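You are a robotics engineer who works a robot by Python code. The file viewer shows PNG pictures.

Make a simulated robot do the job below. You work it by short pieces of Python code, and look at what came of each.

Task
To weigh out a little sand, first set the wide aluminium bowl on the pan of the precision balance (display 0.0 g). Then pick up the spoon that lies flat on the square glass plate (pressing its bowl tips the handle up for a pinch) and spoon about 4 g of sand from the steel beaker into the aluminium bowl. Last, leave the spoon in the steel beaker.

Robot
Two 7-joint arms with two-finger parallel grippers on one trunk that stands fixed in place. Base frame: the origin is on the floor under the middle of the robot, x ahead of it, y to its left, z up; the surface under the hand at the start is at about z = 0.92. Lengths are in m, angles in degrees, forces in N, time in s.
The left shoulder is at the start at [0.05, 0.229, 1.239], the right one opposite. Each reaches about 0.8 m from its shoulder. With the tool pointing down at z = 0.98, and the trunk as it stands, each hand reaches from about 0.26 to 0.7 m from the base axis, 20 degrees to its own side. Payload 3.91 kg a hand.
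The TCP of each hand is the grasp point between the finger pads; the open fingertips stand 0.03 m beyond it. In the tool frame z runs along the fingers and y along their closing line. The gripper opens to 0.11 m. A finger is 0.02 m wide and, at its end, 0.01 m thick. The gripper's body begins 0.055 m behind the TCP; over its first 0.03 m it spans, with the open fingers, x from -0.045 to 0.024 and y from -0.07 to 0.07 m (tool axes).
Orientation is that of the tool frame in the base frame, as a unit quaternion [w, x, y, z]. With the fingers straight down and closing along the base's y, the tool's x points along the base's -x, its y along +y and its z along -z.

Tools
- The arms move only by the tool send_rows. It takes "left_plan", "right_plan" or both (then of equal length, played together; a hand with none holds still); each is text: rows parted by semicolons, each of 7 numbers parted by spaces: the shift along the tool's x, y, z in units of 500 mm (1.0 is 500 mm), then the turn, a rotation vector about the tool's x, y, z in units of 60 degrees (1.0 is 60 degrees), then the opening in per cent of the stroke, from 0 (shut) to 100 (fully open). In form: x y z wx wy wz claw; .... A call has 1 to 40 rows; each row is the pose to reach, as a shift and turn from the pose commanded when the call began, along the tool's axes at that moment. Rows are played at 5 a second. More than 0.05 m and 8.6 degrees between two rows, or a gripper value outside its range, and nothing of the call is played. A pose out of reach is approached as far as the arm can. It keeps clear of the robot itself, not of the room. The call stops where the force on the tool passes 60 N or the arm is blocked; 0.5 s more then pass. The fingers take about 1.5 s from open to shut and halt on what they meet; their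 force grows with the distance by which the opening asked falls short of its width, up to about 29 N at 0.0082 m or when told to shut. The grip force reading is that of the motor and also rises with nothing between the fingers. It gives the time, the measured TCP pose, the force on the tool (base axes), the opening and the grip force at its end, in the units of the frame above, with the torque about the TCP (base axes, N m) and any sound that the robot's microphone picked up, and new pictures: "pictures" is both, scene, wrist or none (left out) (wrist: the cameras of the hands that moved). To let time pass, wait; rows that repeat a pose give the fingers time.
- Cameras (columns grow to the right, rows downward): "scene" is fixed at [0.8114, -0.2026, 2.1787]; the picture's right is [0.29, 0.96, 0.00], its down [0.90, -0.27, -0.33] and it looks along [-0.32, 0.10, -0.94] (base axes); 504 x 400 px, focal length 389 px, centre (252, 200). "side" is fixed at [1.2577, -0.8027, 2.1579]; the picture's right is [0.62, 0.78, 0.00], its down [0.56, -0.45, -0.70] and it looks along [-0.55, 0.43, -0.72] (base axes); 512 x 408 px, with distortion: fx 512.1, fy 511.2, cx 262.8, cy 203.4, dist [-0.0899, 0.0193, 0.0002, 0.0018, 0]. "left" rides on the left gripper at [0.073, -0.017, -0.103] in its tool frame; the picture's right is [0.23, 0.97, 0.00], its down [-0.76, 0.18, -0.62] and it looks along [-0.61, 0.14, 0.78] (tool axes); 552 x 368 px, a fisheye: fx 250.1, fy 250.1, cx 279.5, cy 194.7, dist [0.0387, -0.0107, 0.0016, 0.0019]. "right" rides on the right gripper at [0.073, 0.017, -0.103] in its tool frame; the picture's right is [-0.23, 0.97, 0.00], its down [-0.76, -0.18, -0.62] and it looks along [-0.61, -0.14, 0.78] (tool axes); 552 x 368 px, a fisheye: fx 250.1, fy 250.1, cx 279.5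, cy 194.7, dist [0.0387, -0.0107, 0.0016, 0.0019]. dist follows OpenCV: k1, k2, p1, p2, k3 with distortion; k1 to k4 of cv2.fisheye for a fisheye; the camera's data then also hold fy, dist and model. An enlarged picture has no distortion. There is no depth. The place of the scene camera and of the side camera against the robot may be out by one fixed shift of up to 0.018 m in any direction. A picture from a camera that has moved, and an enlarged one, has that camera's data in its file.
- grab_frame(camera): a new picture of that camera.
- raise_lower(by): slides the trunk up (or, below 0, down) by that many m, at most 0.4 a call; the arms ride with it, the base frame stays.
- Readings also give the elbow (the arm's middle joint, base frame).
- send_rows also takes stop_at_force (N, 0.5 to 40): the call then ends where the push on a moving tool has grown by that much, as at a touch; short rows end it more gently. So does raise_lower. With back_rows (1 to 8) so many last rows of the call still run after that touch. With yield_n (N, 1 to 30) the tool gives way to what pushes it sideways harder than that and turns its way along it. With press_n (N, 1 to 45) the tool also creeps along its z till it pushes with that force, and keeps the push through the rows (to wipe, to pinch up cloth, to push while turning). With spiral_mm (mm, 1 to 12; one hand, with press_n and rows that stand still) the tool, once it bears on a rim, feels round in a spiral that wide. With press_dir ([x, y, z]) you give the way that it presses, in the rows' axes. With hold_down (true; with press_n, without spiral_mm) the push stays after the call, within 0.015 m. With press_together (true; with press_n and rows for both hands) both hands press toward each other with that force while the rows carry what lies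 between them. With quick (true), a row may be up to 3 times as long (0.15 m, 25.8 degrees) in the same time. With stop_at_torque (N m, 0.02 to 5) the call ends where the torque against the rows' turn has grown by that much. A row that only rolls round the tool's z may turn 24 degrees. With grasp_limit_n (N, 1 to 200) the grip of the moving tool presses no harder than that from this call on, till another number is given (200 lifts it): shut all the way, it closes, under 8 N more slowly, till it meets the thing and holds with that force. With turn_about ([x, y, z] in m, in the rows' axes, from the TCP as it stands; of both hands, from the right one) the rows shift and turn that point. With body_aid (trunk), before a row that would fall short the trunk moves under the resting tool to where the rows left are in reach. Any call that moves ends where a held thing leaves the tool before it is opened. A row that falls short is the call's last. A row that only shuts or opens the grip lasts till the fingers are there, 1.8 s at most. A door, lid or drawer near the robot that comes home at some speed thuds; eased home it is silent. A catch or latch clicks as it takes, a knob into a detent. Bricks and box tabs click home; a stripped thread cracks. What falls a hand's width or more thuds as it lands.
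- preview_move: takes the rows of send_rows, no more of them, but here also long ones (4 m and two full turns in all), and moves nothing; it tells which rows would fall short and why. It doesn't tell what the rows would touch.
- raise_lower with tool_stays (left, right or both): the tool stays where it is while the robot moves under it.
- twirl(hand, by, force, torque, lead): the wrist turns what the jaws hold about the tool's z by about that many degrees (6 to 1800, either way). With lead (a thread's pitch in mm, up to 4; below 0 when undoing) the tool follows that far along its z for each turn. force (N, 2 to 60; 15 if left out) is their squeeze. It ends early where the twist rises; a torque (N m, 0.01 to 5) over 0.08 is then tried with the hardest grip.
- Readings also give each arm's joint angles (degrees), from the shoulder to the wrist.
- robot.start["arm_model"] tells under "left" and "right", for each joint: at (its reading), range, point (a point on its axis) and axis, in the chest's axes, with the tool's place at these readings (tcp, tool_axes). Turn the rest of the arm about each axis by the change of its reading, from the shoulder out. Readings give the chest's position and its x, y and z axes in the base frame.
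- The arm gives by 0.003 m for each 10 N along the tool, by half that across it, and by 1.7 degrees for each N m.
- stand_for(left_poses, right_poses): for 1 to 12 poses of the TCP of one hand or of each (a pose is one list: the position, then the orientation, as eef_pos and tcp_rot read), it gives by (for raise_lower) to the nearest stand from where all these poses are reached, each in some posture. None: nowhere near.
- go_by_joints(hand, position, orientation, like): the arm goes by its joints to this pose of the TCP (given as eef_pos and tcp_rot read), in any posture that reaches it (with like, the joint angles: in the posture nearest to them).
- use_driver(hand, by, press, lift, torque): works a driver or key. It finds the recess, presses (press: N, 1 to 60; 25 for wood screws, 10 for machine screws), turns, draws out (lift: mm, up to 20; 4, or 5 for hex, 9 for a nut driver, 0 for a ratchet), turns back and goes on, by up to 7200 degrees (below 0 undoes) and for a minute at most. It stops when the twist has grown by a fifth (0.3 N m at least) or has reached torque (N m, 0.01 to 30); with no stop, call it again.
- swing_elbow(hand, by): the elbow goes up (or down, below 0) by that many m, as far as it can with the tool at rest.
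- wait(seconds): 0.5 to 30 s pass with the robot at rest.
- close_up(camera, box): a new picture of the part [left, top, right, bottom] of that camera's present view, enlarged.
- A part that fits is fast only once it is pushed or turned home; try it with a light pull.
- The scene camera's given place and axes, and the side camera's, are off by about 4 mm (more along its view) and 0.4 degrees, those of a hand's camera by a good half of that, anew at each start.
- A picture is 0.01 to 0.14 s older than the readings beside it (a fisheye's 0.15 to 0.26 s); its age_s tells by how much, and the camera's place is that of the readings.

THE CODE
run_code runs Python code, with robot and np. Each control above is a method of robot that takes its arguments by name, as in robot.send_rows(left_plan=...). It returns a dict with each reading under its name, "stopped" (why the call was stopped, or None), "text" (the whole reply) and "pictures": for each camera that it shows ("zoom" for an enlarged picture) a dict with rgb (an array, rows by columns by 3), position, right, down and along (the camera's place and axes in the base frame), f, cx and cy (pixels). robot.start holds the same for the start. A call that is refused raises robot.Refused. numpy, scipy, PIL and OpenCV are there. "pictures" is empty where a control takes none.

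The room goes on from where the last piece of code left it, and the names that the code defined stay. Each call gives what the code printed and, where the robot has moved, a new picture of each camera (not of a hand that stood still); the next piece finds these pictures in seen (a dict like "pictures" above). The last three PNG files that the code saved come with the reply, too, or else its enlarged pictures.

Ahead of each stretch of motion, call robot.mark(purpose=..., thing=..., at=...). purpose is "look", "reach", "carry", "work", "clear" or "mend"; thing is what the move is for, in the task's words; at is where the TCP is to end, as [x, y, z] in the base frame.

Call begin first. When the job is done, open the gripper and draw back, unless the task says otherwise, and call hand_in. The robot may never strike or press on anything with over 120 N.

Request:
begin()

```text
The code runs in /workdir/runs/start0.
t: 0.0
left_eef_pos: [0.3351, 0.1124, 1.2523]
left_tcp_rot: [0.002, 0.0, 1.0, -0.001]
left_force: [-0.8, 0.4, -0.8]
left_ft_torque: [0.01, 0.01, -0.01]
left_width: 0.1099
left_grip_force: 0.1
left_joint angles: [132.1, 36.7, -97.7, 113.6, -52.2, 93.2, -104.2]
left_elbow: [0.2439, 0.4008, 1.411]
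right_eef_pos: [0.4522, -0.1634, 1.3142]
right_tcp_rot: [0.001, 0.001, 1.0, 0.0]
right_force: [-0.2, -0.5, 0.9]
right_ft_torque: [0.01, 0.01, 0.0]
right_width: 0.11
right_grip_force: 0.1
right_joint angles: [126.4, 32.6, -94.5, 82.4, -60.9, 108.5, -126.6]
right_elbow: [0.2707, -0.3814, 1.3957]
trunk travel left (down, up): [-0.459, 0.044]
chest position: [0.0, 0.0001, 1.2391]
chest axes: [[1.0, 0.0, 0.0], [0.0, 1.0, 0.0], [0.0, 0.0, 1.0]]
at 0 s; pictures: scene, right, left, side
```

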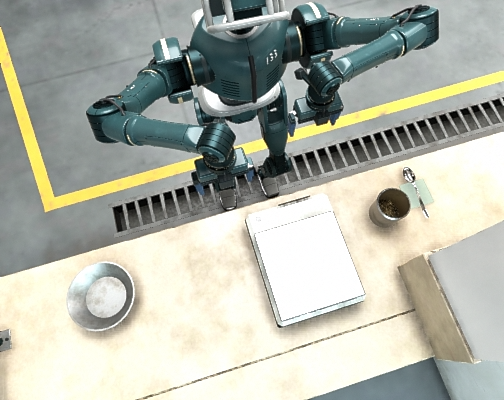

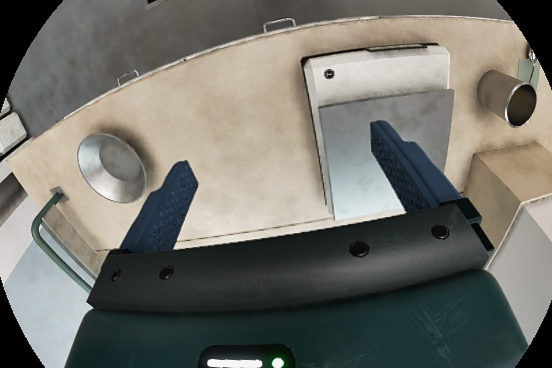

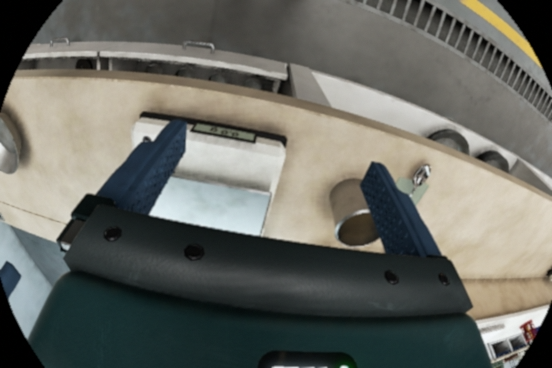

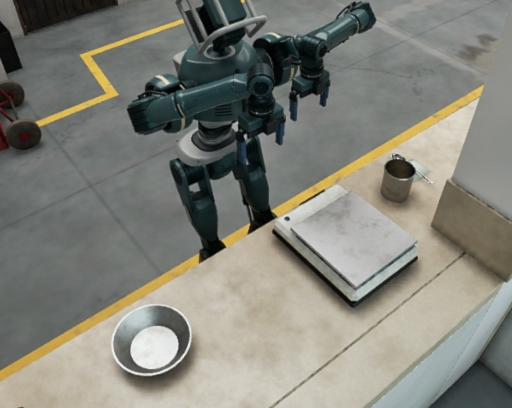

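```python
from PIL import Image
import cv2, json
print(robot.start.keys())
print(robot.start['arm_model'])
for k,v in robot.start['pictures'].items():
    print(k,{a:b for a,b in v.items() if a!='rgb'})
def save(p,name):
    Image.fromarray(np.asarray(p['rgb']).astype(np.uint8)).save(name)
Z={}
def zoom(cam,box,name):
    r=robot.close_up(camera=cam,box=box)
    p=r['pictures']['zoom']; Z[name]=p; save(p,name+'.png'); print(name,{a:b for a,b in p.items() if a!='rgb'},p['rgb'].shape)
    return p
zoom('scene',[360,155,450,235],'s1')
zoom('side',[370,140,450,210],'d1')
zoom('left',[320,140,450,260],'l1')
```

```text
dict_keys(['stopped', 'text', 't', 'left_eef_pos', 'left_tcp_rot', 'left_force', 'left_ft_torque', 'left_width', 'left_grip_force', 'left_joint angles', 'left_elbow', 'right_eef_pos', 'right_tcp_rot', 'right_force', 'right_ft_torque', 'right_width', 'right_grip_force', 'right_joint angles', 'right_elbow', 'trunk travel left (down, up)', 'chest position', 'chest axes', 'pictures', 'arm_model'])
{'left': {'at': [132.12, 36.7, -97.7, 113.58, -52.23, 93.24, -104.22], 'range': [[-66.0, 170.0], [-23.0, 147.0], [-147.0, 147.0], [2.0, 144.0], [-164.0, 164.0], [-115.0, 115.0], [-172.0, 172.0]], 'point': [[0.05, 0.1646, 0.0], [0.05, 0.229, 0.0], [0.1053, 0.2846, 0.05], [0.2449, 0.3984, 0.1727], [0.2838, 0.3101, 0.1904], [0.3342, 0.1128, 0.2023], [0.3343, 0.1128, 0.1473]], 'axis': [[0.0, -1.0, 0.0], [-0.6707, 0.0, 0.7417], [-0.5947, -0.5977, -0.5377], [0.6052, 0.1074, -0.7888], [-0.2471, 0.9673, -0.0579], [0.9689, 0.2476, 0.0007], [-0.001, 0.0011, 1.0]], 'slides': [False, False, False, False, False, False, False], 'tcp': [0.3344, 0.1126, 0.0123], 'tool_axes': [[-1.0, -0.002, -0.001], [-0.002, 1.0, -0.0011], [0.001, -0.0011, -1.0]]}, 'right': {'at': [126.35, 32.59, -94.54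, 82.37, -60.92, 108.51, -126.55], 'range': [[-66.0, 170.0], [-23.0, 147.0], [-147.0, 147.0], [2.0, 144.0], [-164.0, 164.0], [-115.0, 115.0], [-172.0, 172.0]], 'point': [[0.05, -0.1646, 0.0], [0.05, -0.229, 0.0], [0.1131, -0.2791, 0.0464], [0.2699, -0.3792, 0.1599], [0.3364, -0.319, 0.1997], [0.4517, -0.1638, 0.2647], [0.4517, -0.1638, 0.2097]], 'axis': [[0.0, -1.0, 0.0], [0.5928, 0.0, -0.8054], [0.6785, -0.5387, 0.4994], [-0.5566, 0.0667, 0.8281], [0.5652, 0.7609, 0.3186], [-0.8026, 0.5965, -0.0006], [0.0012, 0.0007, -1.0]], 'slides': [False, False, False, False, False, False, False], 'tcp': [0.4519, -0.1637, 0.0747], 'tool_axes': [[-1.0, 0.0011, -0.0012], [0.0011, 1.0, 0.0007], [0.0012, 0.0007, -1.0]]}}
scene {'position': array([ 0.8114, -0.2026,  2.1787]), 'right': array([0.287 , 0.9579, 0.    ]), 'down': array([ 0.9036, -0.2708, -0.3319]), 'along': array([-0.318 ,  0.0953, -0.9433]), 'f': 389.4, 'cx': 252.0, 'cy': 200.0, 'age_s': 0.037}
right {'position': array([ 0.3779, -0.1473,  1.4183]), 'right': array([2.275e-01, 9.738e-01, 1.000e-04]), 'down': array([ 0.7609, -0.1778,  0.624 ]), 'along': array([ 0.6077, -0.1418, -0.7814]), 'f': 250.1, 'cx': 279.5, 'cy': 194.7, 'fy': 250.1, 'dist': array([ 0.0387, -0.0107,  0.0016,  0.0019]), 'model': 'fisheye', 'age_s': 0.228}
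left {'position': array([0.2611, 0.0958, 1.3544]), 'right': array([-2.276e-01,  9.738e-01, -6.000e-04]), 'down': array([0.7612, 0.1784, 0.6235]), 'along': array([ 0.6072,  0.1414, -0.7818]), 'f': 250.1, 'cx': 279.5, 'cy': 194.7, 'fy': 250.1, 'dist': array([ 0.0387, -0.0107,  0.0016,  0.0019]), 'model': 'fisheye', 'age_s': 0.213}
side {'position': array([ 1.2577, -0.8027,  2.1579]), 'right': array([0.6201, 0.7845, 0.    ]), 'down': array([ 0.5632, -0.4451, -0.6962]), 'along': array([-0.5462,  0.4317, -0.7178]), 'f': 512.1, 'cx': 262.8, 'cy': 203.4, 'fy': 511.2, 'dist': array([-0.0899,  0.0193,  0.0002,  0.0018,  0.    ]), 'model': 'radial', 'age_s': 0.029}
s1 {'position': array([ 0.8114, -0.2026,  2.1787]), 'right': array([0.287 , 0.9579, 0.    ]), 'down': array([ 0.9036, -0.2708, -0.3319]), 'along': array([-0.318 ,  0.0953, -0.9433]), 'f': 1947.2, 'cx': -513.0, 'cy': 225.0, 'age_s': 0.037} (400, 504, 3)
d1 {'position': array([ 1.2577, -0.8027,  2.1579]), 'right': array([0.6201, 0.7845, 0.    ]), 'down': array([ 0.5632, -0.4451, -0.6962]), 'along': array([-0.5462,  0.4317, -0.7178]), 'f': 2955.8, 'cx': -600.7, 'cy': 370.9, 'age_s': 0.029} (410, 512, 3)
l1 {'position': array([0.2611, 0.0958, 1.3544]), 'right': array([-2.276e-01,  9.738e-01, -6.000e-04]), 'down': array([0.7612, 0.1784, 0.6235]), 'along': array([ 0.6072,  0.1414, -0.7818]), 'f': 846.8, 'cx': -138.5, 'cy': 253.6, 'age_s': 0.213} (552, 552, 3)
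at 0 s; pictures: s1.png, d1.png, l1.png
```

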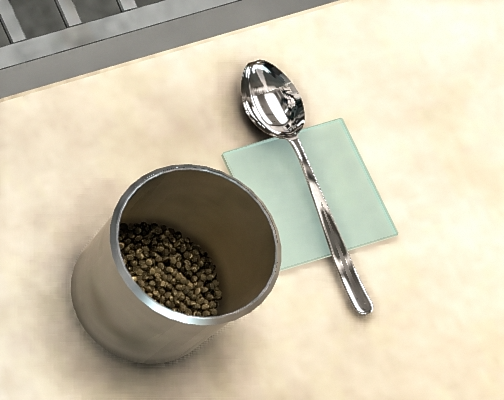

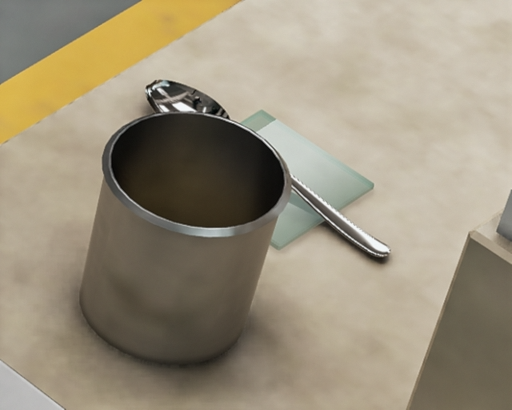

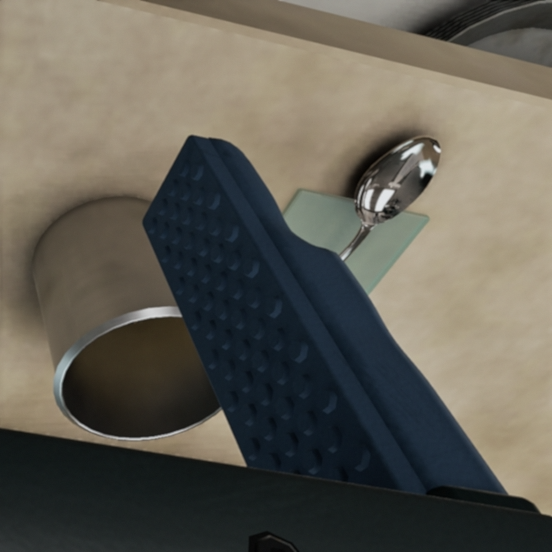

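```python
zoom('scene',[55,255,150,340],'s2')
zoom('side',[100,295,205,385],'d2')
zoom('right',[60,115,165,220],'r2')
```

```text
s2 {'position': array([ 0.8114, -0.2026,  2.1787]), 'right': array([0.287 , 0.9579, 0.    ]), 'down': array([ 0.9036, -0.2708, -0.3319]), 'along': array([-0.318 ,  0.0953, -0.9433]), 'f': 1832.6, 'cx': 955.5, 'cy': -258.8, 'age_s': 0.037} (400, 504, 3)
d2 {'position': array([ 1.2577, -0.8027,  2.1579]), 'right': array([0.6201, 0.7845, 0.    ]), 'down': array([ 0.5632, -0.4451, -0.6962]), 'along': array([-0.5462,  0.4317, -0.7178]), 'f': 2239.9, 'cx': 747.3, 'cy': -403.3, 'age_s': 0.029} (410, 512, 3)
r2 {'position': array([ 0.3779, -0.1473,  1.4183]), 'right': array([2.275e-01, 9.738e-01, 1.000e-04]), 'down': array([ 0.7609, -0.1778,  0.624 ]), 'along': array([ 0.6077, -0.1418, -0.7814]), 'f': 768.3, 'cx': 928.3, 'cy': 393.1, 'age_s': 0.228} (552, 552, 3)
at 0 s; pictures: s2.png, d2.png, r2.png
```

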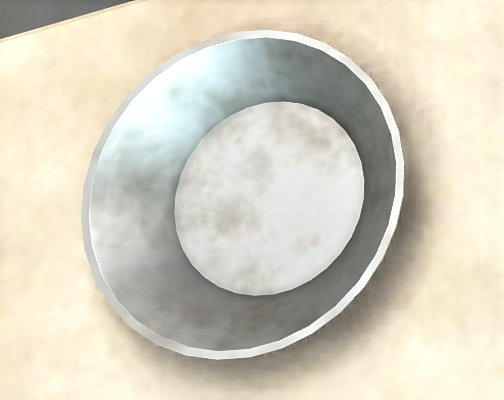

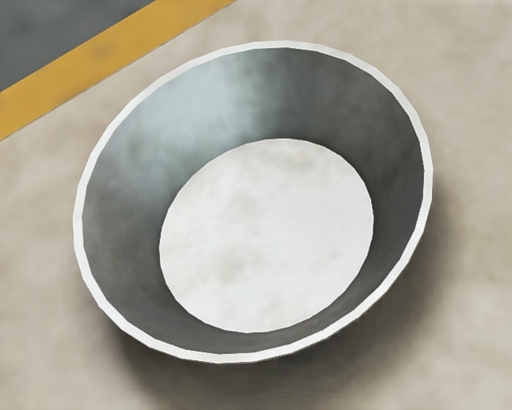

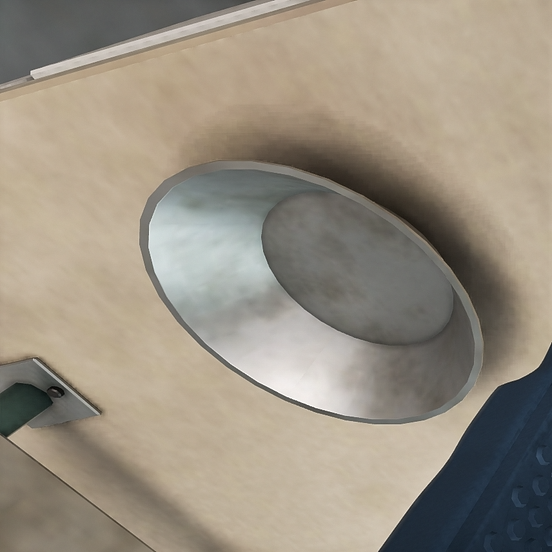

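```python
zoom('scene',[220,185,400,335],'s3')
zoom('side',[260,175,430,315],'d3')
zoom('left',[130,90,300,240],'l3')
```

```text
s3 {'position': array([ 0.8114, -0.2026,  2.1787]), 'right': array([0.287 , 0.9579, 0.    ]), 'down': array([ 0.9036, -0.2708, -0.3319]), 'along': array([-0.318 ,  0.0953, -0.9433]), 'f': 1038.5, 'cx': 97.3, 'cy': 40.0, 'age_s': 0.037} (400, 504, 3)
d3 {'position': array([ 1.2577, -0.8027,  2.1579]), 'right': array([0.6201, 0.7845, 0.    ]), 'down': array([ 0.5632, -0.4451, -0.6962]), 'along': array([-0.5462,  0.4317, -0.7178]), 'f': 1477.9, 'cx': 15.9, 'cy': 82.7, 'age_s': 0.029} (410, 512, 3)
l3 {'position': array([0.2611, 0.0958, 1.3544]), 'right': array([-2.276e-01,  9.738e-01, -6.000e-04]), 'down': array([0.7612, 0.1784, 0.6235]), 'along': array([ 0.6072,  0.1414, -0.7818]), 'f': 689.0, 'cx': 492.1, 'cy': 377.5, 'age_s': 0.213} (552, 552, 3)
at 0 s; pictures: s3.png, d3.png, l3.png
```

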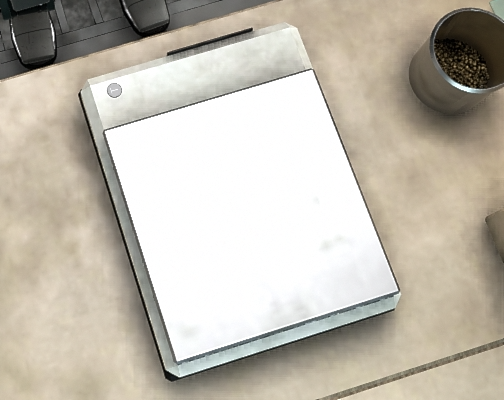

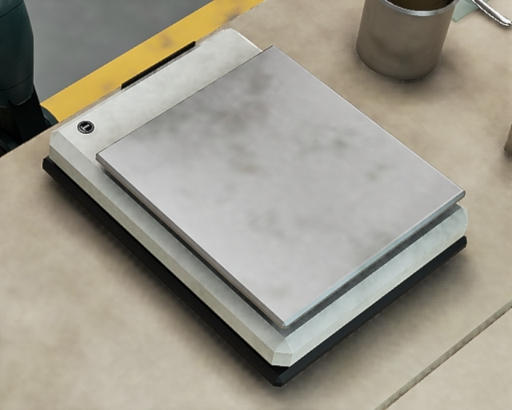

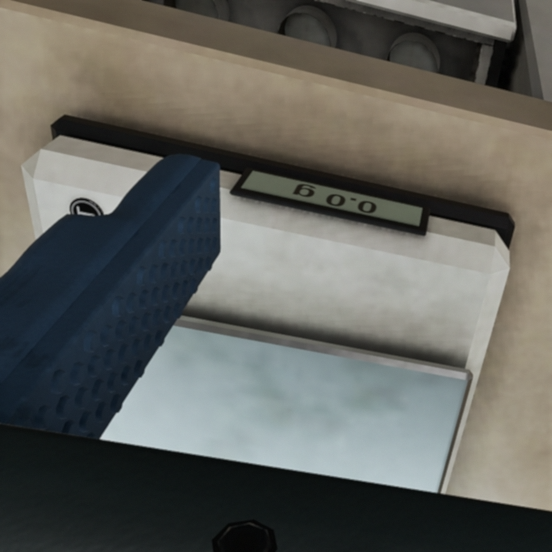

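```python
from scipy.spatial.transform import Rotation as R
from scipy.optimize import least_squares
np.set_printoptions(precision=4,suppress=True,linewidth=150)
def ray(p,u,v):
    x=(u-p['cx'])/p['f']; y=(v-p['cy'])/p.get('fy',p['f'])
    if p.get('model')=='fisheye':
        q=cv2.fisheye.undistortPoints(np.array([[[x,y]]],float),np.eye(3),np.array(p['dist'],float)); x,y=q[0,0]
    elif p.get('model')=='radial':
        q=cv2.undistortPoints(np.array([[[x,y]]],float),np.eye(3),np.array(p['dist'],float)); x,y=q[0,0]
    d=np.array(p['along'])+x*np.array(p['right'])+y*np.array(p['down'])
    return np.array(p['position'],float),d/np.linalg.norm(d)
def proj(p,X):
    X=np.atleast_2d(X)-p['position']
    x=X@p['right'];y=X@p['down'];z=X@p['along']
    if p.get('model')=='fisheye':
        r=np.hypot(x,y);th=np.arctan2(r,z);k=p['dist'];td=th*(1+k[0]*th**2+k[1]*th**4+k[2]*th**6+k[3]*th**8)
        a=x/r*td;b=y/r*td
    elif p.get('model')=='radial':
        a=x/z;b=y/z;k=p['dist'];r2=a*a+b*b;s=1+k[0]*r2+k[1]*r2*r2
        a,b=a*s+2*k[2]*a*b+k[3]*(r2+2*a*a),b*s+k[2]*(r2+2*b*b)+2*k[3]*a*b
    else: a=x/z;b=y/z
    return np.c_[a*p['f']+p['cx'],b*p.get('fy',p['f'])+p['cy']]
def onz(p,u,v,z):
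    o,d=ray(p,u,v); return o+d*(z-o[2])/d[2]
def tri(*obs):
    A=np.zeros((3,3));b=np.zeros(3);rs=[]
    for p,u,v in obs:
        if isinstance(p,str):p=Z[p]
        o,d=ray(p,u,v);M=np.eye(3)-np.outer(d,d);A+=M;b+=M@o;rs.append((M,o))
    X=np.linalg.solve(A,b)
    return X,np.array([np.linalg.norm(M@(X-o)) for M,o in rs])
print('pan corners')
print(tri(('s3',104,130),('d3',96,154)))
print(tri(('s3',313,69),('d3',273,45)), tri(('s3',313,69),('d3',273,45),('l3',470,375)))
print(tri(('s3',399,292),('d3',465,192)))
print(tri(('s3',176,361),('d3',284,328)))
print('button',tri(('s3',114.5,90.5),('d3',86,127)),tri(('s3',114.5,90.5),('d3',86,127),('l3',86,209)))
print('plate')
print(tri(('s1',342,118),('d1',262,110)),tri(('s1',342,118),('d1',262,110),('l1',430,216)))
print(tri(('s1',398,235),('d1',374,184)))
print(tri(('s1',222,153),('l1',300,188)))
print('spoon end',tri(('s1',366,314),('d1',388,254)))
print('spoon tip',tri(('s1',254,61),('d1',149,83)),tri(('s1',254,61),('d1',149,83),('l1',434,138)))
zoom('right',[290,35,470,225],'r3')
zoom('right',[465,35,552,135],'r1')
zoom('scene',[250,210,272,228],'sb')
```

```text
pan corners
(array([ 0.5231, -0.1118,  1.0149]), array([0.0043, 0.0043]))
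(array([0.5236, 0.1443, 1.0171]), array([0.0044, 0.0044])) (array([0.5239, 0.1435, 1.0179]), array([0.0047, 0.0042, 0.0007]))
(array([0.7914, 0.1445, 1.0172]), array([0.0033, 0.0033]))
(array([ 0.7901, -0.1101,  1.0068]), array([0.0029, 0.0029]))
button (array([ 0.476 , -0.0845,  0.9971]), array([0.0045, 0.0045])) (array([ 0.4752, -0.0851,  0.9965]), array([0.0054, 0.0035, 0.002 ]))
plate
(array([0.4814, 0.5138, 0.9259]), array([0.0036, 0.0036])) (array([0.4825, 0.5117, 0.9278]), array([0.0038, 0.0035, 0.001 ]))
(array([0.5714, 0.5122, 0.9278]), array([0.0039, 0.0039]))
(array([0.4843, 0.4252, 0.9237]), array([0.0014, 0.0014]))
spoon end (array([0.6171, 0.4671, 0.9288]), array([0.0033, 0.0033]))
spoon tip (array([0.4266, 0.4673, 0.936 ]), array([0.0042, 0.0042])) (array([0.4279, 0.4657, 0.9391]), array([0.0039, 0.0047, 0.0011]))
r3 {'position': array([ 0.3779, -0.1473,  1.4183]), 'right': array([0.2275, 0.9738, 0.0001]), 'down': array([ 0.7609, -0.1778,  0.624 ]), 'along': array([ 0.6077, -0.1418, -0.7814]), 'f': 512.7, 'cx': -18.8, 'cy': 475.8, 'age_s': 0.228} (552, 552, 3)
r1 {'position': array([ 0.3779, -0.1473,  1.4183]), 'right': array([0.2275, 0.9738, 0.0001]), 'down': array([ 0.7609, -0.1778,  0.624 ]), 'along': array([ 0.6077, -0.1418, -0.7814]), 'f': 298.2, 'cx': -87.7, 'cy': 639.4, 'age_s': 0.228} (552, 552, 3)
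sb {'position': array([ 0.8114, -0.2026,  2.1787]), 'right': array([0.287 , 0.9579, 0.    ]), 'down': array([ 0.9036, -0.2708, -0.3319]), 'along': array([-0.318 ,  0.0953, -0.9433]), 'f': 6231.0, 'cx': 108.0, 'cy': -104.0, 'age_s': 0.037} (400, 504, 3)
at 0 s; pictures: r3.png, r1.png, sb.png
```

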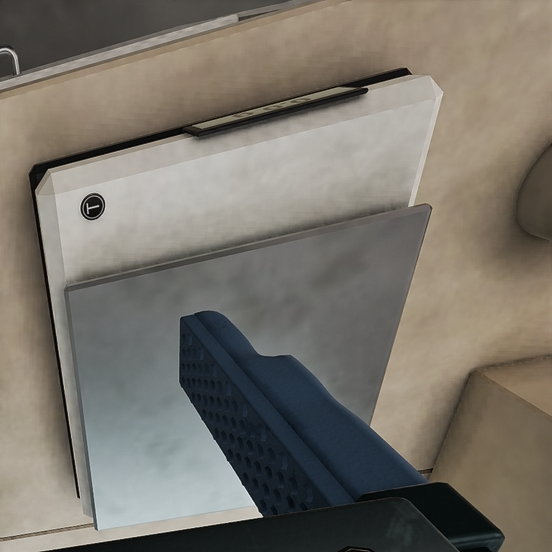

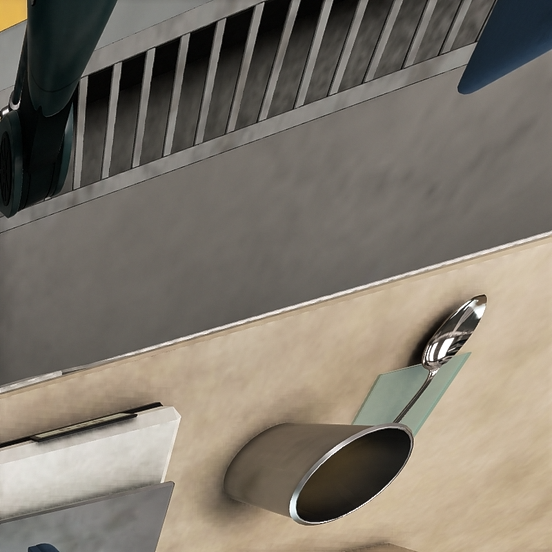

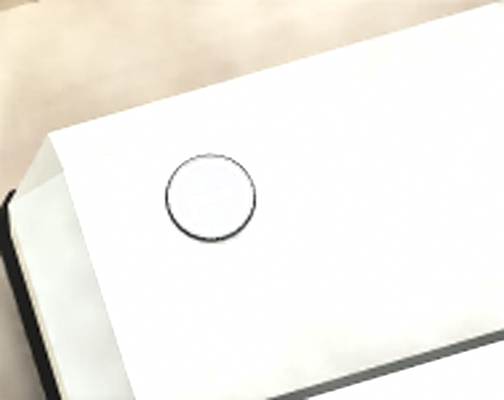

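```python
camof=lambda n:{'s':'scene','d':'side','l':'left','r':'right'}[n[0]]
pts={
'p1':[('s3',104,130),('d3',96,154),('r3',66,291)],
'p2':[('s3',313,69),('d3',273,45),('l3',471,375),('r3',431,207)],
'p3':[('s3',399,292),('d3',465,192)],
'p4':[('s3',176,360),('d3',284,325),('r3',96,529)],
'btn':[('s3',114.5,90.5),('d3',86,127),('r3',92.5,206.5)],
'g1':[('s1',342,118),('d1',262,110),('l1',430,216),('r1',471,352)],
'g2':[('s1',398,235),('d1',374,184)],
'g3':[('s1',222,153),('l1',300,188),('r1',380,374)],
'send':[('s1',366,314),('d1',388,254)],
'stip':[('s1',254,61),('d1',149,83),('l1',434,138),('r1',484,295)],
}
circ={
'bowl_out':[('s2',265,30),('s2',404,172),('s2',83,222),('s2',220,359),('s2',373,80),('s2',126,107),('s2',358,290),('s2',122,318),
   ('d2',287,40),('d2',433,172),('d2',73,217),('d2',222,363),('d2',393,80),('d2',131,106),('d2',108,315),('d2',378,292),
   ('r2',220,160),('r2',139,240),('r2',483,350),('r2',390,424),('r2',225,364),('r2',380,206)],
'bowl_floor':[('s2',280,101),('s2',364,185),('s2',175,208),('s2',258,295),('d2',282,138),('d2',373,220),('d2',160,248),('d2',250,332),('r2',262,237),('r2',400,346),('r2',454,302)],
'bk_out':[('s1',180,164),('s1',282,253),('s1',110,232),('s1',205,324),('s1',256,192),('s1',136,295),
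   ('d1',180,112),('d1',292,182),('d1',103,163),('d1',210,236),('l1',54,385),('l1',130,440),('l1',160,307),('r1',290,506),('r1',413,437),('r1',310,525),('r1',392,423)],
}
c0={'bowl_out':[0.52,-0.57,0.98,0.1],'bowl_floor':[0.52,-0.57,0.925,0.06],'bk_out':[0.54,0.36,1.03,0.05]}
cams=['scene','side','left','right']
def corr(p,c):
    q=dict(p);Rm=R.from_rotvec(c[3:]).as_matrix()
    q['position']=p['position']+c[:3]
    for k in('right','down','along'):q[k]=Rm@p[k]
    return q
def unpack(x):
    sh=x[:3];C={}
    for i,c in enumerate(cams):
        C[c]=x[3+6*i:9+6*i].copy()
        if i<2:C[c][:3]+=sh
    i=27;P={};K={}
    for k in pts:P[k]=x[i:i+3];i+=3
    for k in circ:K[k]=x[i:i+4];i+=4
    return C,P,K
th=np.linspace(0,2*np.pi,721)
def circpts(c):return np.c_[c[0]+c[3]*np.cos(th),c[1]+c[3]*np.sin(th),np.full_like(th,c[2])]
def cdist(p,c,u,v):
    uv=proj(p,circpts(c));d=uv-[u,v];i=np.argmin((d[:-1]**2).sum(1));t=uv[i+1]-uv[i];t/=np.linalg.norm(t)
    return d[i,0]*t[1]-d[i,1]*t[0]
def res(x):
    C,P,K=unpack(x);r=list(x[:3]/0.01)
    for i,c in enumerate(cams):
        s=(0.004,np.radians(.4)) if i<2 else (0.002,np.radians(.22))
        r+=list(x[3+6*i:6+6*i]/s[0])+list(x[6+6*i:9+6*i]/s[1])
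    for k,o in pts.items():
        for n,u,v in o:r+=list((proj(corr(Z[n],C[camof(n)]),P[k])[0]-[u,v])/1.5)
    for k,o in circ.items():
        for n,u,v in o:r.append(cdist(corr(Z[n],C[camof(n)]),K[k],u,v)/2)
    return np.array(r)
x0=np.r_[np.zeros(27),np.concatenate([tri(*o)[0] for o in pts.values()]),np.concatenate([c0[k] for k in circ])]
s=least_squares(res,x0,loss='soft_l1',x_scale=0.01)
C,P,K=unpack(s.x)
print(s.x[:3]);[print(k,v[:3],np.degrees(v[3:])) for k,v in C.items()]
[print(k,v) for k,v in {**P,**K}.items()]
print(np.round(res(s.x),1))
```

```text
[0.0008 0.0025 0.0023]
scene [0.0017 0.0034 0.0056] [-0.434   0.2614 -0.2147]
side [ 0.0002  0.0021 -0.0004] [-0.0106  0.0209 -0.1011]
left [ 0.0003 -0.0002  0.    ] [-0.017  -0.0322  0.0362]
right [-0.0003  0.0001 -0.0001] [0.002  0.0132 0.091 ]
p1 [ 0.5239 -0.114   1.0205]
p2 [0.5237 0.1432 1.0188]
p3 [0.7919 0.1413 1.0209]
p4 [ 0.7898 -0.1138  1.0172]
btn [ 0.4748 -0.0854  0.999 ]
g1 [0.4831 0.5108 0.928 ]
g2 [0.5733 0.5083 0.9313]
g3 [0.4827 0.4208 0.9273]
send [0.6188 0.463  0.9326]
stip [0.4281 0.4648 0.9406]
bowl_out [ 0.5583 -0.6147  0.9721  0.104 ]
bowl_floor [ 0.5586 -0.6147  0.9257  0.0634]
bk_out [0.5608 0.3294 1.032  0.0529]
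[ 0.1  0.3  0.2  0.2  0.2  0.8 -1.1  0.7 -0.5 -0.2 -0.1 -0.7 -0.   0.1 -0.3  0.2 -0.1  0.  -0.1 -0.1  0.2 -0.2  0.  -0.1  0.   0.1  0.4 -0.1  0.4
  0.1 -0.2  0.  -0.1 -0.2 -0.2  0.4  0.3 -0.1  0.2 -0.  -0.3  0.1  0.1 -0.1 -0.   0.3  0.9 -0.8 -0.2  0.3 -0.2  0.2 -0.3 -0.2  0.2  0.1  0.1 -0.2
  0.1 -0.2  0.7  0.5  0.3  0.3  0.  -0.3 -0.2  0.3  0.  -0.3  0.3  0.2 -0.1  0.3  0.3  0.3  0.2 -0.4 -0.   0.2 -1.1  1.  -1.3 -0.7 -0.2 -1.1 -0.3
 -0.3 -0.3 -0.5  0.3 -0.1 -3.  -1.1  0.2  0.4  0.1  0.4  0.5  0.9 -1.6  0.2 -2.3  0.3  0.5  0.2  0.4 -0.   0.5  0.2 -0.3 -0.1 -0.1  0.1 -0.3  0.
  0.2 -0.2  0.3  0.3  0.1  0.   0.3 -0.2  0.5  0.3 -0.2  0.1 -0.4 -0.3  0.   0.2  0.   0.1 -0.5 -0.5  0.1]
at 0 s; pictures: none, as the robot has not moved
```

```python
def cz(n): return corr(Z[n],C[camof(n)])
for u,v in [(122,223),(150,223),(178,232),(200,248),(215,270),(221,295)]:
    o,d=ray(cz('s1'),u,v)
    ts=np.linspace(1.2,1.6,4001);X=o+ts[:,None]*d
    rr=np.hypot(X[:,0]-0.5608,X[:,1]-0.3294);i=np.where(rr<0.049)[0][-1];print(X[i])
zoom('scene',[372,192,410,224],'s4')
zoom('scene',[380,215,504,400],'s5')
zoom('side',[400,130,512,320],'d5')
qd=[0,0,1,0]
def q_of(Rm):
    q=R.from_matrix(Rm).as_quat();return [q[3],q[0],q[1],q[2]]
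def R_of(q): return R.from_quat([q[1],q[2],q[3],q[0]]).as_matrix()
R0=R_of(qd)
Rz=lambda a:R.from_euler('z',a,degrees=True).as_matrix()
Ry=lambda a:R.from_euler('y',a,degrees=True).as_matrix()
Rx=lambda a:R.from_euler('x',a,degrees=True).as_matrix()
print(robot.stand_for(left_poses=[[0.597,0.463,0.953]+qd])['text'])
for tilt in (0,45,70,80):
    Rm=Rz(70)@Ry(-tilt)@R0
    p=np.array([0.445,0.463,0.935])-0.03*Rm[:,2]
    print(tilt,robot.stand_for(right_poses=[list(map(float,list(p)+q_of(Rm)))])['text'])
```

```text
[0.5118 0.3311 0.9365]
[0.5166 0.3506 0.9333]
[0.5283 0.366  0.9337]
[0.5434 0.3752 0.9345]
[0.5608 0.3784 0.9346]
[0.578  0.3752 0.934 ]
s4 {'position': array([ 0.8114, -0.2026,  2.1787]), 'right': array([0.287 , 0.9579, 0.    ]), 'down': array([ 0.9036, -0.2708, -0.3319]), 'along': array([-0.318 ,  0.0953, -0.9433]), 'f': 4867.9, 'cx': -1485.5, 'cy': 100.0, 'age_s': 0.037} (400, 504, 3)
s5 {'position': array([ 0.8114, -0.2026,  2.1787]), 'right': array([0.287 , 0.9579, 0.    ]), 'down': array([ 0.9036, -0.2708, -0.3319]), 'along': array([-0.318 ,  0.0953, -0.9433]), 'f': 842.0, 'cx': -40.9, 'cy': -32.4, 'age_s': 0.037} (400, 504, 3)
d5 {'position': array([ 1.2577, -0.8027,  2.1579]), 'right': array([0.6201, 0.7845, 0.    ]), 'down': array([ 0.5632, -0.4451, -0.6962]), 'along': array([-0.5462,  0.4317, -0.7178]), 'f': 1077.0, 'cx': -66.3, 'cy': 158.0, 'age_s': 0.029} (410, 512, 3)
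by: None
0 by: None
45 by: None
70 by: None
80 by: None
at 0 s; pictures: scene, side, s4.png, s5.png, d5.png
```

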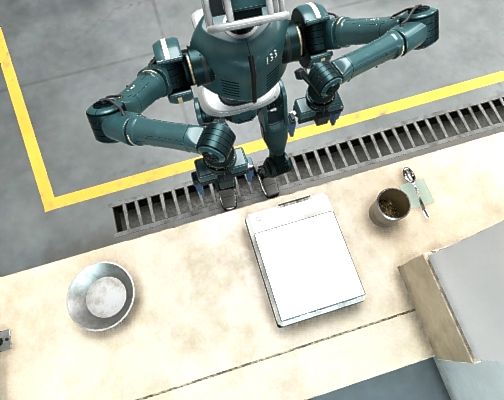

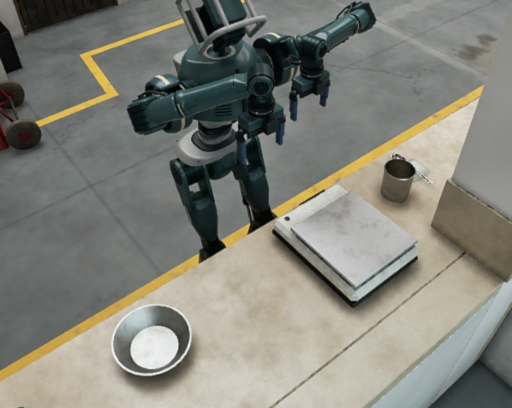

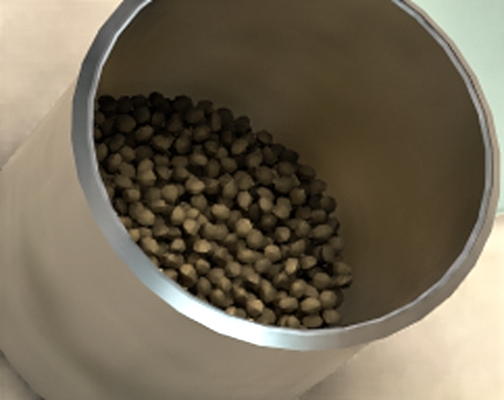

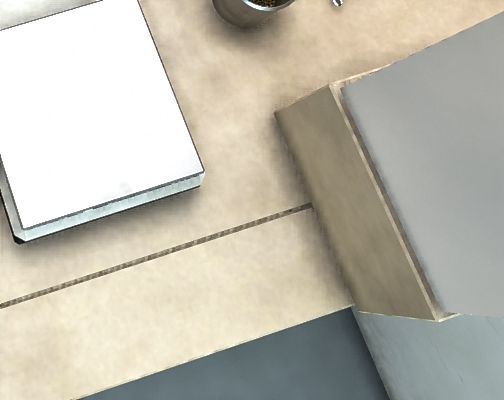

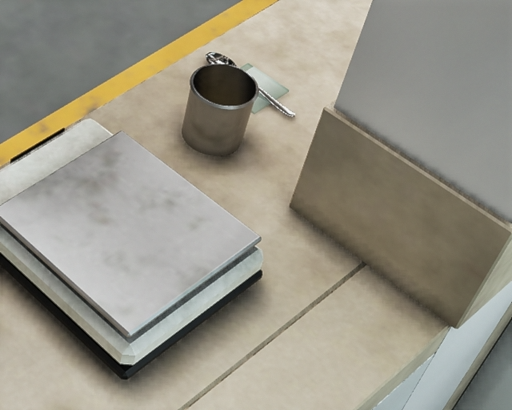

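```python
print('pillar base',tri((cz('s5'),274,113),(cz('d5'),290,206)))
print('pillar plinth top',tri((cz('s5'),329,85),(cz('d5'),324,108)))
print('pillar',tri((cz('s5'),342,88),(cz('d5'),334,107)))
def pose(p,Rm): return [float(a) for a in list(p)+q_of(Rm)]
for x in (0.55,0.57,0.585,0.6):
    out=[]
    for tilt in (-20,-10,-5,0,3,6,10,15):
        Rm=Ry(-tilt)@R0
        p=np.array([x,0.463,0.923])-0.03*Rm[:,2]
        out.append((tilt,robot.stand_for(left_poses=[pose(p,Rm)])['by']))
    print(x,out)
```

```text
pillar base (array([0.7412, 0.3002, 0.9301]), array([0.0004, 0.0004]))
pillar plinth top (array([0.7407, 0.2989, 1.1349]), array([0.0002, 0.0002]))
pillar (array([0.7483, 0.3125, 1.1344]), array([0.0005, 0.0005]))
0.55 [(-20, None), (-10, None), (-5, -0.1), (0, -0.1), (3, -0.1), (6, -0.1), (10, -0.1), (15, -0.1)]
0.57 [(-20, None), (-10, None), (-5, None), (0, -0.1), (3, -0.1), (6, -0.1), (10, -0.1), (15, -0.1)]
0.585 [(-20, None), (-10, None), (-5, None), (0, None), (3, -0.1), (6, -0.1), (10, -0.1), (15, -0.1)]
0.6 [(-20, None), (-10, None), (-5, None), (0, None), (3, None), (6, -0.1), (10, -0.1), (15, -0.1)]
at 0 s; pictures: scene, side
```

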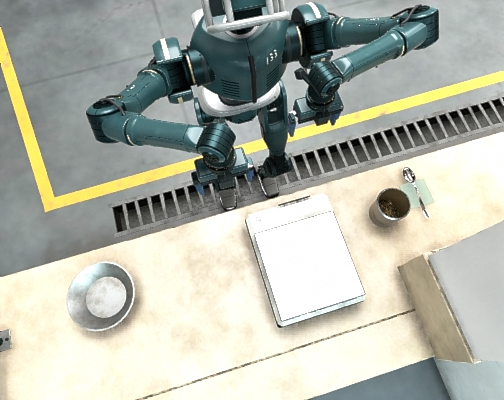

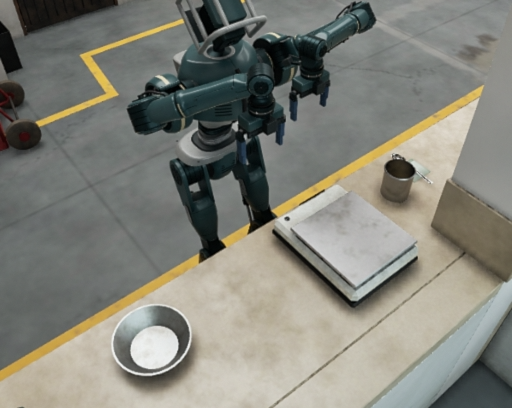

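```python
from scipy.interpolate import CubicSpline, PchipInterpolator
from scipy.spatial.transform import RotationSpline, Slerp
last=dict(robot.start)
def cur(h): return np.array(last[h+'_eef_pos'],float),R_of(last[h+'_tcp_rot'])
def rows(h,path,base=None):
    p0,Rm=base if base is not None else cur(h);out=[]
    for p,Q,g in path:
        d=Rm.T@(p-p0)/0.5;w=np.degrees(R.from_matrix(Rm.T@Q).as_rotvec())/60
        out.append(' '.join('%.5f'%a for a in(*d,*w))+' %.1f'%g)
    return '; '.join(out)
def ang(A,B): return np.degrees(R.from_matrix(A.T@B).magnitude())
def resample(fn,v=0.04,w=7.0,ramp=2.0):
    # fn(s in 0..1)->(p,R,g); even pace with soft start and end
    ss=np.linspace(0,1,301);F=[fn(s) for s in ss]
    c=np.r_[0,np.cumsum([max(np.linalg.norm(a[0]-b[0])/v,ang(a[1],b[1])/w,1e-6) for a,b in zip(F[:-1],F[1:])])]
    n=max(2,int(np.ceil(c[-1]+ramp)))
    i=np.arange(n);vel=np.minimum(1,np.minimum(i+1,n-i)/(ramp+1.0))
    t=np.cumsum(vel)/vel.sum()*c[-1]
    return [fn(s) for s in np.interp(t,c,ss)]
def through(wps,v=0.04,w=7.0,ramp=2.0):
    d=np.r_[0,np.cumsum([max(np.linalg.norm(a[0]-b[0])/v,ang(a[1],b[1])/w,1e-3)**0.75 for a,b in zip(wps[:-1],wps[1:])])];d/=d[-1]
    ps=PchipInterpolator(d,np.array([a[0] for a in wps]));gs=PchipInterpolator(d,[a[2] for a in wps])
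    Rb=wps[len(wps)//2][1]
    rs=PchipInterpolator(d,np.array([R.from_matrix(Rb.T@a[1]).as_rotvec() for a in wps]))
    return resample(lambda s:(ps(s),Rb@R.from_rotvec(rs(s)).as_matrix(),float(np.clip(gs(s),0,100))),v,w,ramp)
def show(r,h):
    print('t',r['t'],'stopped',r['stopped'],'| pos',r[h+'_eef_pos'],'rot',r[h+'_tcp_rot'],'F',r[h+'_force'],'T',r[h+'_ft_torque'],'w',r[h+'_width'],'g',r[h+'_grip_force'],'\n  j',r[h+'_joint angles'],'elbow',r[h+'_elbow'],'chest',r['chest position'],{k:v for k,v in r.items() if k not in robot.start})
def go(h,path,base=None,**kw):
    r=robot.send_rows(**{h+'_plan':rows(h,path,base)},**kw);last.update(r);show(r,h);return r
def pv(h,path):
    print(robot.preview_move(**{h+'_plan':rows(h,path)})['text'])
def mark(purpose,thing,at): robot.mark(purpose=purpose,thing=thing,at=[float(a) for a in at])
def bowl_grasp(c,zrim,phi,tilt=37.0,back=0.003):
    rh=np.array([np.cos(np.radians(phi)),np.sin(np.radians(phi)),0]);t=np.radians(tilt)
    z=-np.sin(t)*rh-np.cos(t)*np.array([0,0,1.]);y=-(np.cos(t)*rh-np.sin(t)*np.array([0,0,1.]));x=np.cross(y,z)
    return np.array([c[0],c[1],zrim])+0.102*rh-back*z,np.c_[x,y,z]
gp,gR=bowl_grasp([0.5583,-0.6147],0.971,170)
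pre=gp-0.075*gR[:,2]
p0,Rc=cur('right')
pathA=through([(p0,Rc,100),(pre-0.07*gR[:,2]+[0.02,0.03,0.02],gR,36),(pre,gR,32)],v=0.045,w=7.5)
print(len(pathA),gp,pre,gR)
pv('right',pathA)
pp,pR=bowl_grasp([0.635,0.03],1.069,190)
pv('right',[(pre,gR,32),(gp,gR,32),(gp+[0,0,0.14],gR,0),(pp+[0,0,0.04],pR,0),(pp,pR,0)])
for p,Q,g in pathA: print(p,p-0.19*Q[:,2],round(g))
zoom('side',[225,75,305,175],'dg1')
zoom('side',[275,35,350,130],'dg2')
zoom('scene',[275,70,355,145],'sg2')
```

```text
19 [ 0.4561 -0.5967  0.9734] [ 0.4116 -0.5888  1.0333] [[ 0.1736  0.7865  0.5927]
 [ 0.9848 -0.1387 -0.1045]
 [-0.      0.6018 -0.7986]]
every row is in reach
every row is in reach
[ 0.4498 -0.1709  1.3129] [ 0.4468 -0.173   1.5028] 99
[ 0.4451 -0.1859  1.31  ] [ 0.4367 -0.1918  1.4997] 96
[ 0.4383 -0.2084  1.3051] [ 0.4214 -0.2192  1.4941] 92
[ 0.4319 -0.2311  1.2996] [ 0.4059 -0.2456  1.4873] 88
[ 0.4259 -0.2538  1.2934] [ 0.3905 -0.271   1.4793] 84
[ 0.4203 -0.2768  1.2865] [ 0.3754 -0.2954  1.4701] 80
[ 0.4151 -0.3     1.2786] [ 0.3606 -0.3188  1.4597] 76
[ 0.4103 -0.3236  1.2698] [ 0.3464 -0.3413  1.4478] 72
[ 0.4059 -0.3476  1.2597] [ 0.3329 -0.3631  1.4345] 68
[ 0.4019 -0.3722  1.2483] [ 0.3204 -0.3843  1.4195] 63
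[ 0.3984 -0.3978  1.2351] [ 0.3089 -0.4053  1.4025] 59
[ 0.3954 -0.4247  1.2194] [ 0.2987 -0.4267  1.3829] 55
[ 0.3929 -0.454   1.2001] [ 0.2899 -0.4494  1.3597] 50
[ 0.3911 -0.4874  1.1744] [ 0.2828 -0.4756  1.3301] 45
[ 0.3903 -0.5205  1.1441] [ 0.2788 -0.503   1.2969] 40
[ 0.3901 -0.5504  1.1106] [ 0.2775 -0.5305  1.2624] 36
[ 0.3976 -0.5731  1.073 ] [ 0.285  -0.5533  1.2247] 34
[ 0.4069 -0.5841  1.0467] [ 0.2943 -0.5642  1.1984] 32
[ 0.4116 -0.5888  1.0333] [ 0.299 -0.569  1.185] 32
dg1 {'position': array([ 1.2577, -0.8027,  2.1579]), 'right': array([0.6201, 0.7845, 0.    ]), 'down': array([ 0.5632, -0.4451, -0.6962]), 'along': array([-0.5462,  0.4317, -0.7178]), 'f': 2076.1, 'cx': 247.3, 'cy': 524.8, 'age_s': 0.029} (410, 512, 3)
dg2 {'position': array([ 1.2577, -0.8027,  2.1579]), 'right': array([0.6201, 0.7845, 0.    ]), 'down': array([ 0.5632, -0.4451, -0.6962]), 'along': array([-0.5462,  0.4317, -0.7178]), 'f': 2162.5, 'cx': 44.1, 'cy': 720.8, 'age_s': 0.029} (410, 512, 3)
sg2 {'position': array([ 0.8114, -0.2026,  2.1787]), 'right': array([0.287 , 0.9579, 0.    ]), 'down': array([ 0.9036, -0.2708, -0.3319]), 'along': array([-0.318 ,  0.0953, -0.9433]), 'f': 2077.0, 'cx': -84.0, 'cy': 693.3, 'age_s': 0.037} (400, 504, 3)
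at 0 s; pictures: scene, side, dg1.png, dg2.png, sg2.png
```

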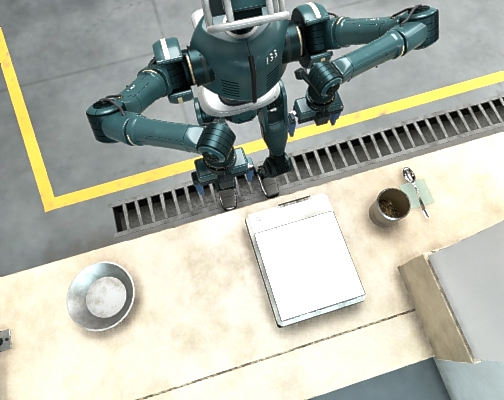

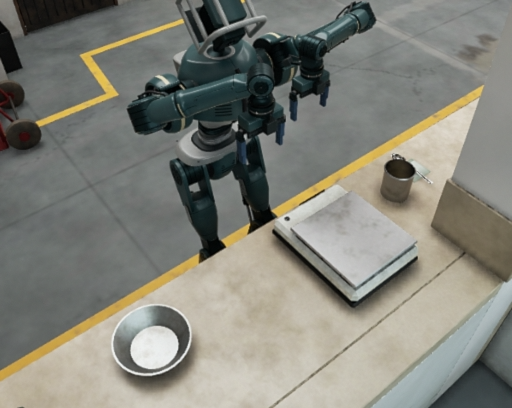

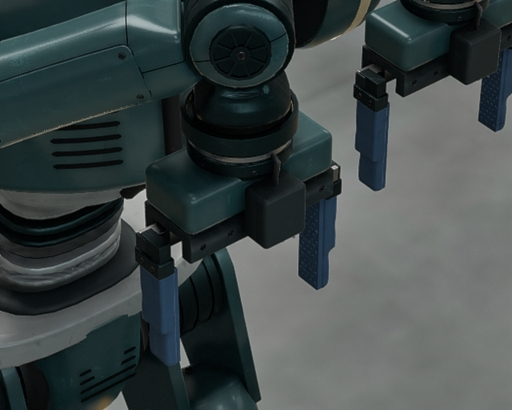

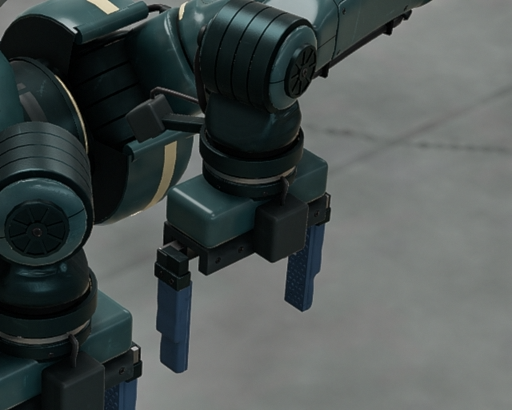

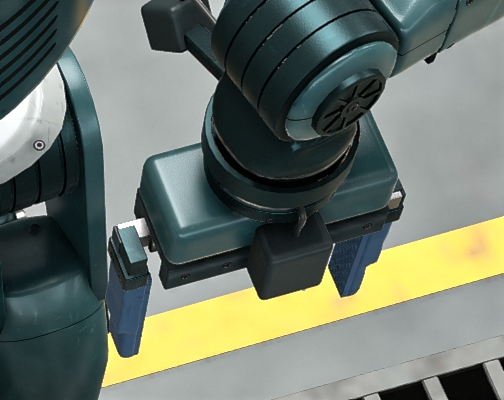

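```python
mark('reach','wide aluminium bowl',gp)
r=go('right',pathA,pictures='both')
def overlay(p,sets,name,scale=2):
    im=cv2.resize(np.asarray(p['rgb']).astype(np.uint8),None,fx=scale,fy=scale,interpolation=cv2.INTER_CUBIC)
    cols=[(255,0,0),(0,255,0),(0,128,255),(255,255,0),(255,0,255),(0,255,255)]
    for i,X in enumerate(sets):
        for u,v in proj(p,X):
            if abs(u)<5000 and abs(v)<5000: cv2.circle(im,(int(round(u*scale)),int(round(v*scale))),1,cols[i%6],-1)
    Image.fromarray(im).save(name)
p=robot.grab_frame(camera='right')['pictures']['right'];Z['rA']=p
overlay(p,[circpts(K['bowl_out'])[::8],circpts(K['bowl_floor'])[::8]],'o.png')
```

```text
t 4.3 stopped None | pos [0.411, -0.5884, 1.0356] rot [0.242, 0.727, 0.609, 0.203] F [-0.1, -0.3, 0.9] T [0.01, 0.02, 0.01] w 0.0372 g 0.0 
  j [125.3, 105.8, -125.6, 99.5, -104.0, 53.7, -81.7] elbow [0.0017, -0.5321, 1.1873] chest [-0.0008, 0.0004, 1.2388] {"right joints allow a turn about the tool's z of": [260.0, -90.0]}
at 4 s; pictures: scene, right, side, o.png
```

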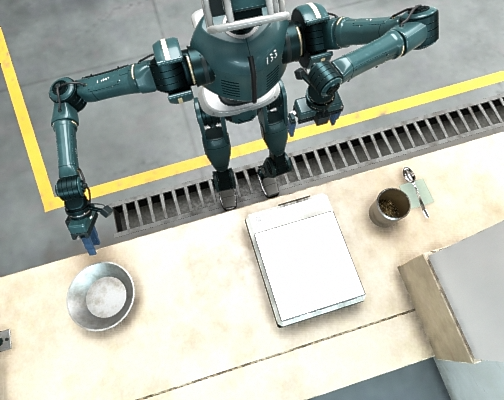

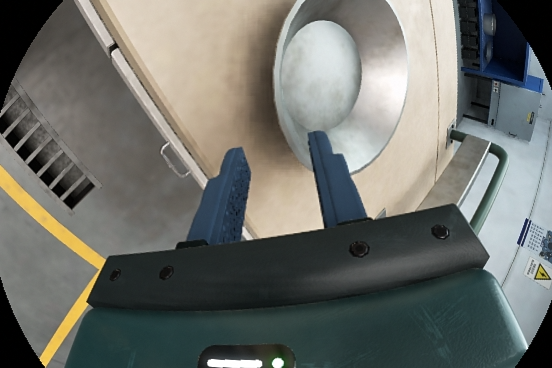

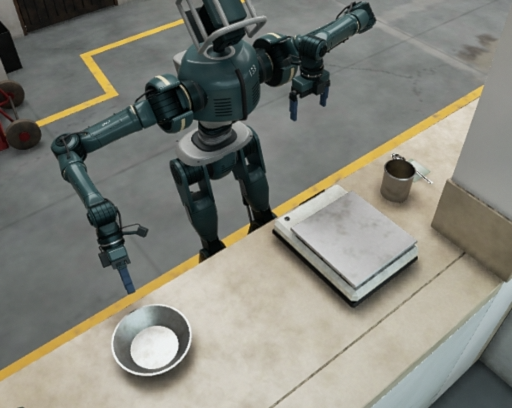

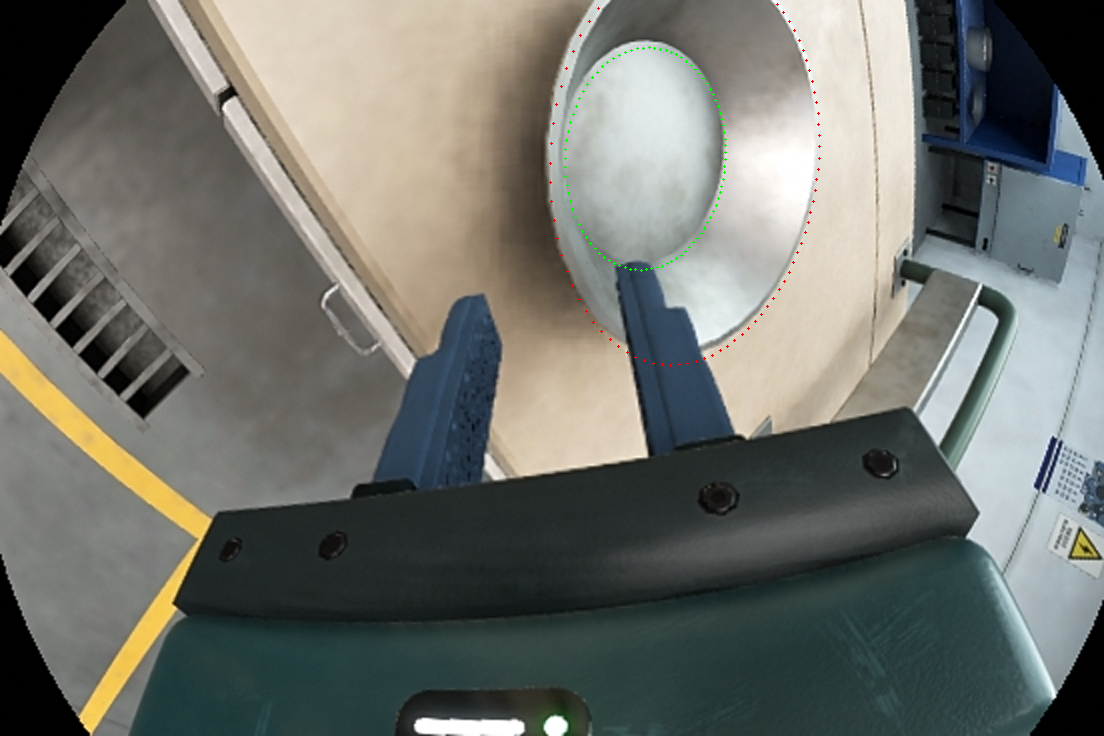

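```python
g=robot.grab_frame(camera='right');print(g['text']);p=g['pictures']['right'];print(p['position'],Z['rA']['position']);Z['rA']=p
overlay(p,[circpts(K['bowl_out'])[::8],circpts(K['bowl_floor'])[::8]],'o.png')
zoom('right',[250,0,430,185],'rA2')
zoom('scene',[60,190,130,270],'sg3')
```

```text
taken
[ 0.3752 -0.5094  1.1271] [ 0.3752 -0.5094  1.1271]
rA2 {'position': array([ 0.3752, -0.5094,  1.1271]), 'right': array([ 0.7289, -0.3604,  0.582 ]), 'down': array([-0.6401, -0.6602,  0.393 ]), 'along': array([ 0.2425, -0.659 , -0.7119]), 'f': 510.0, 'cx': 92.0, 'cy': 571.7, 'age_s': 0.226} (552, 552, 3)
sg3 {'position': array([ 0.8114, -0.2026,  2.1787]), 'right': array([0.287 , 0.9579, 0.    ]), 'down': array([ 0.9036, -0.2708, -0.3319]), 'along': array([-0.318 ,  0.0953, -0.9433]), 'f': 1947.2, 'cx': 1037.0, 'cy': 50.0, 'age_s': 0.035} (400, 504, 3)
at 4 s; pictures: o.png, rA2.png, sg3.png
```

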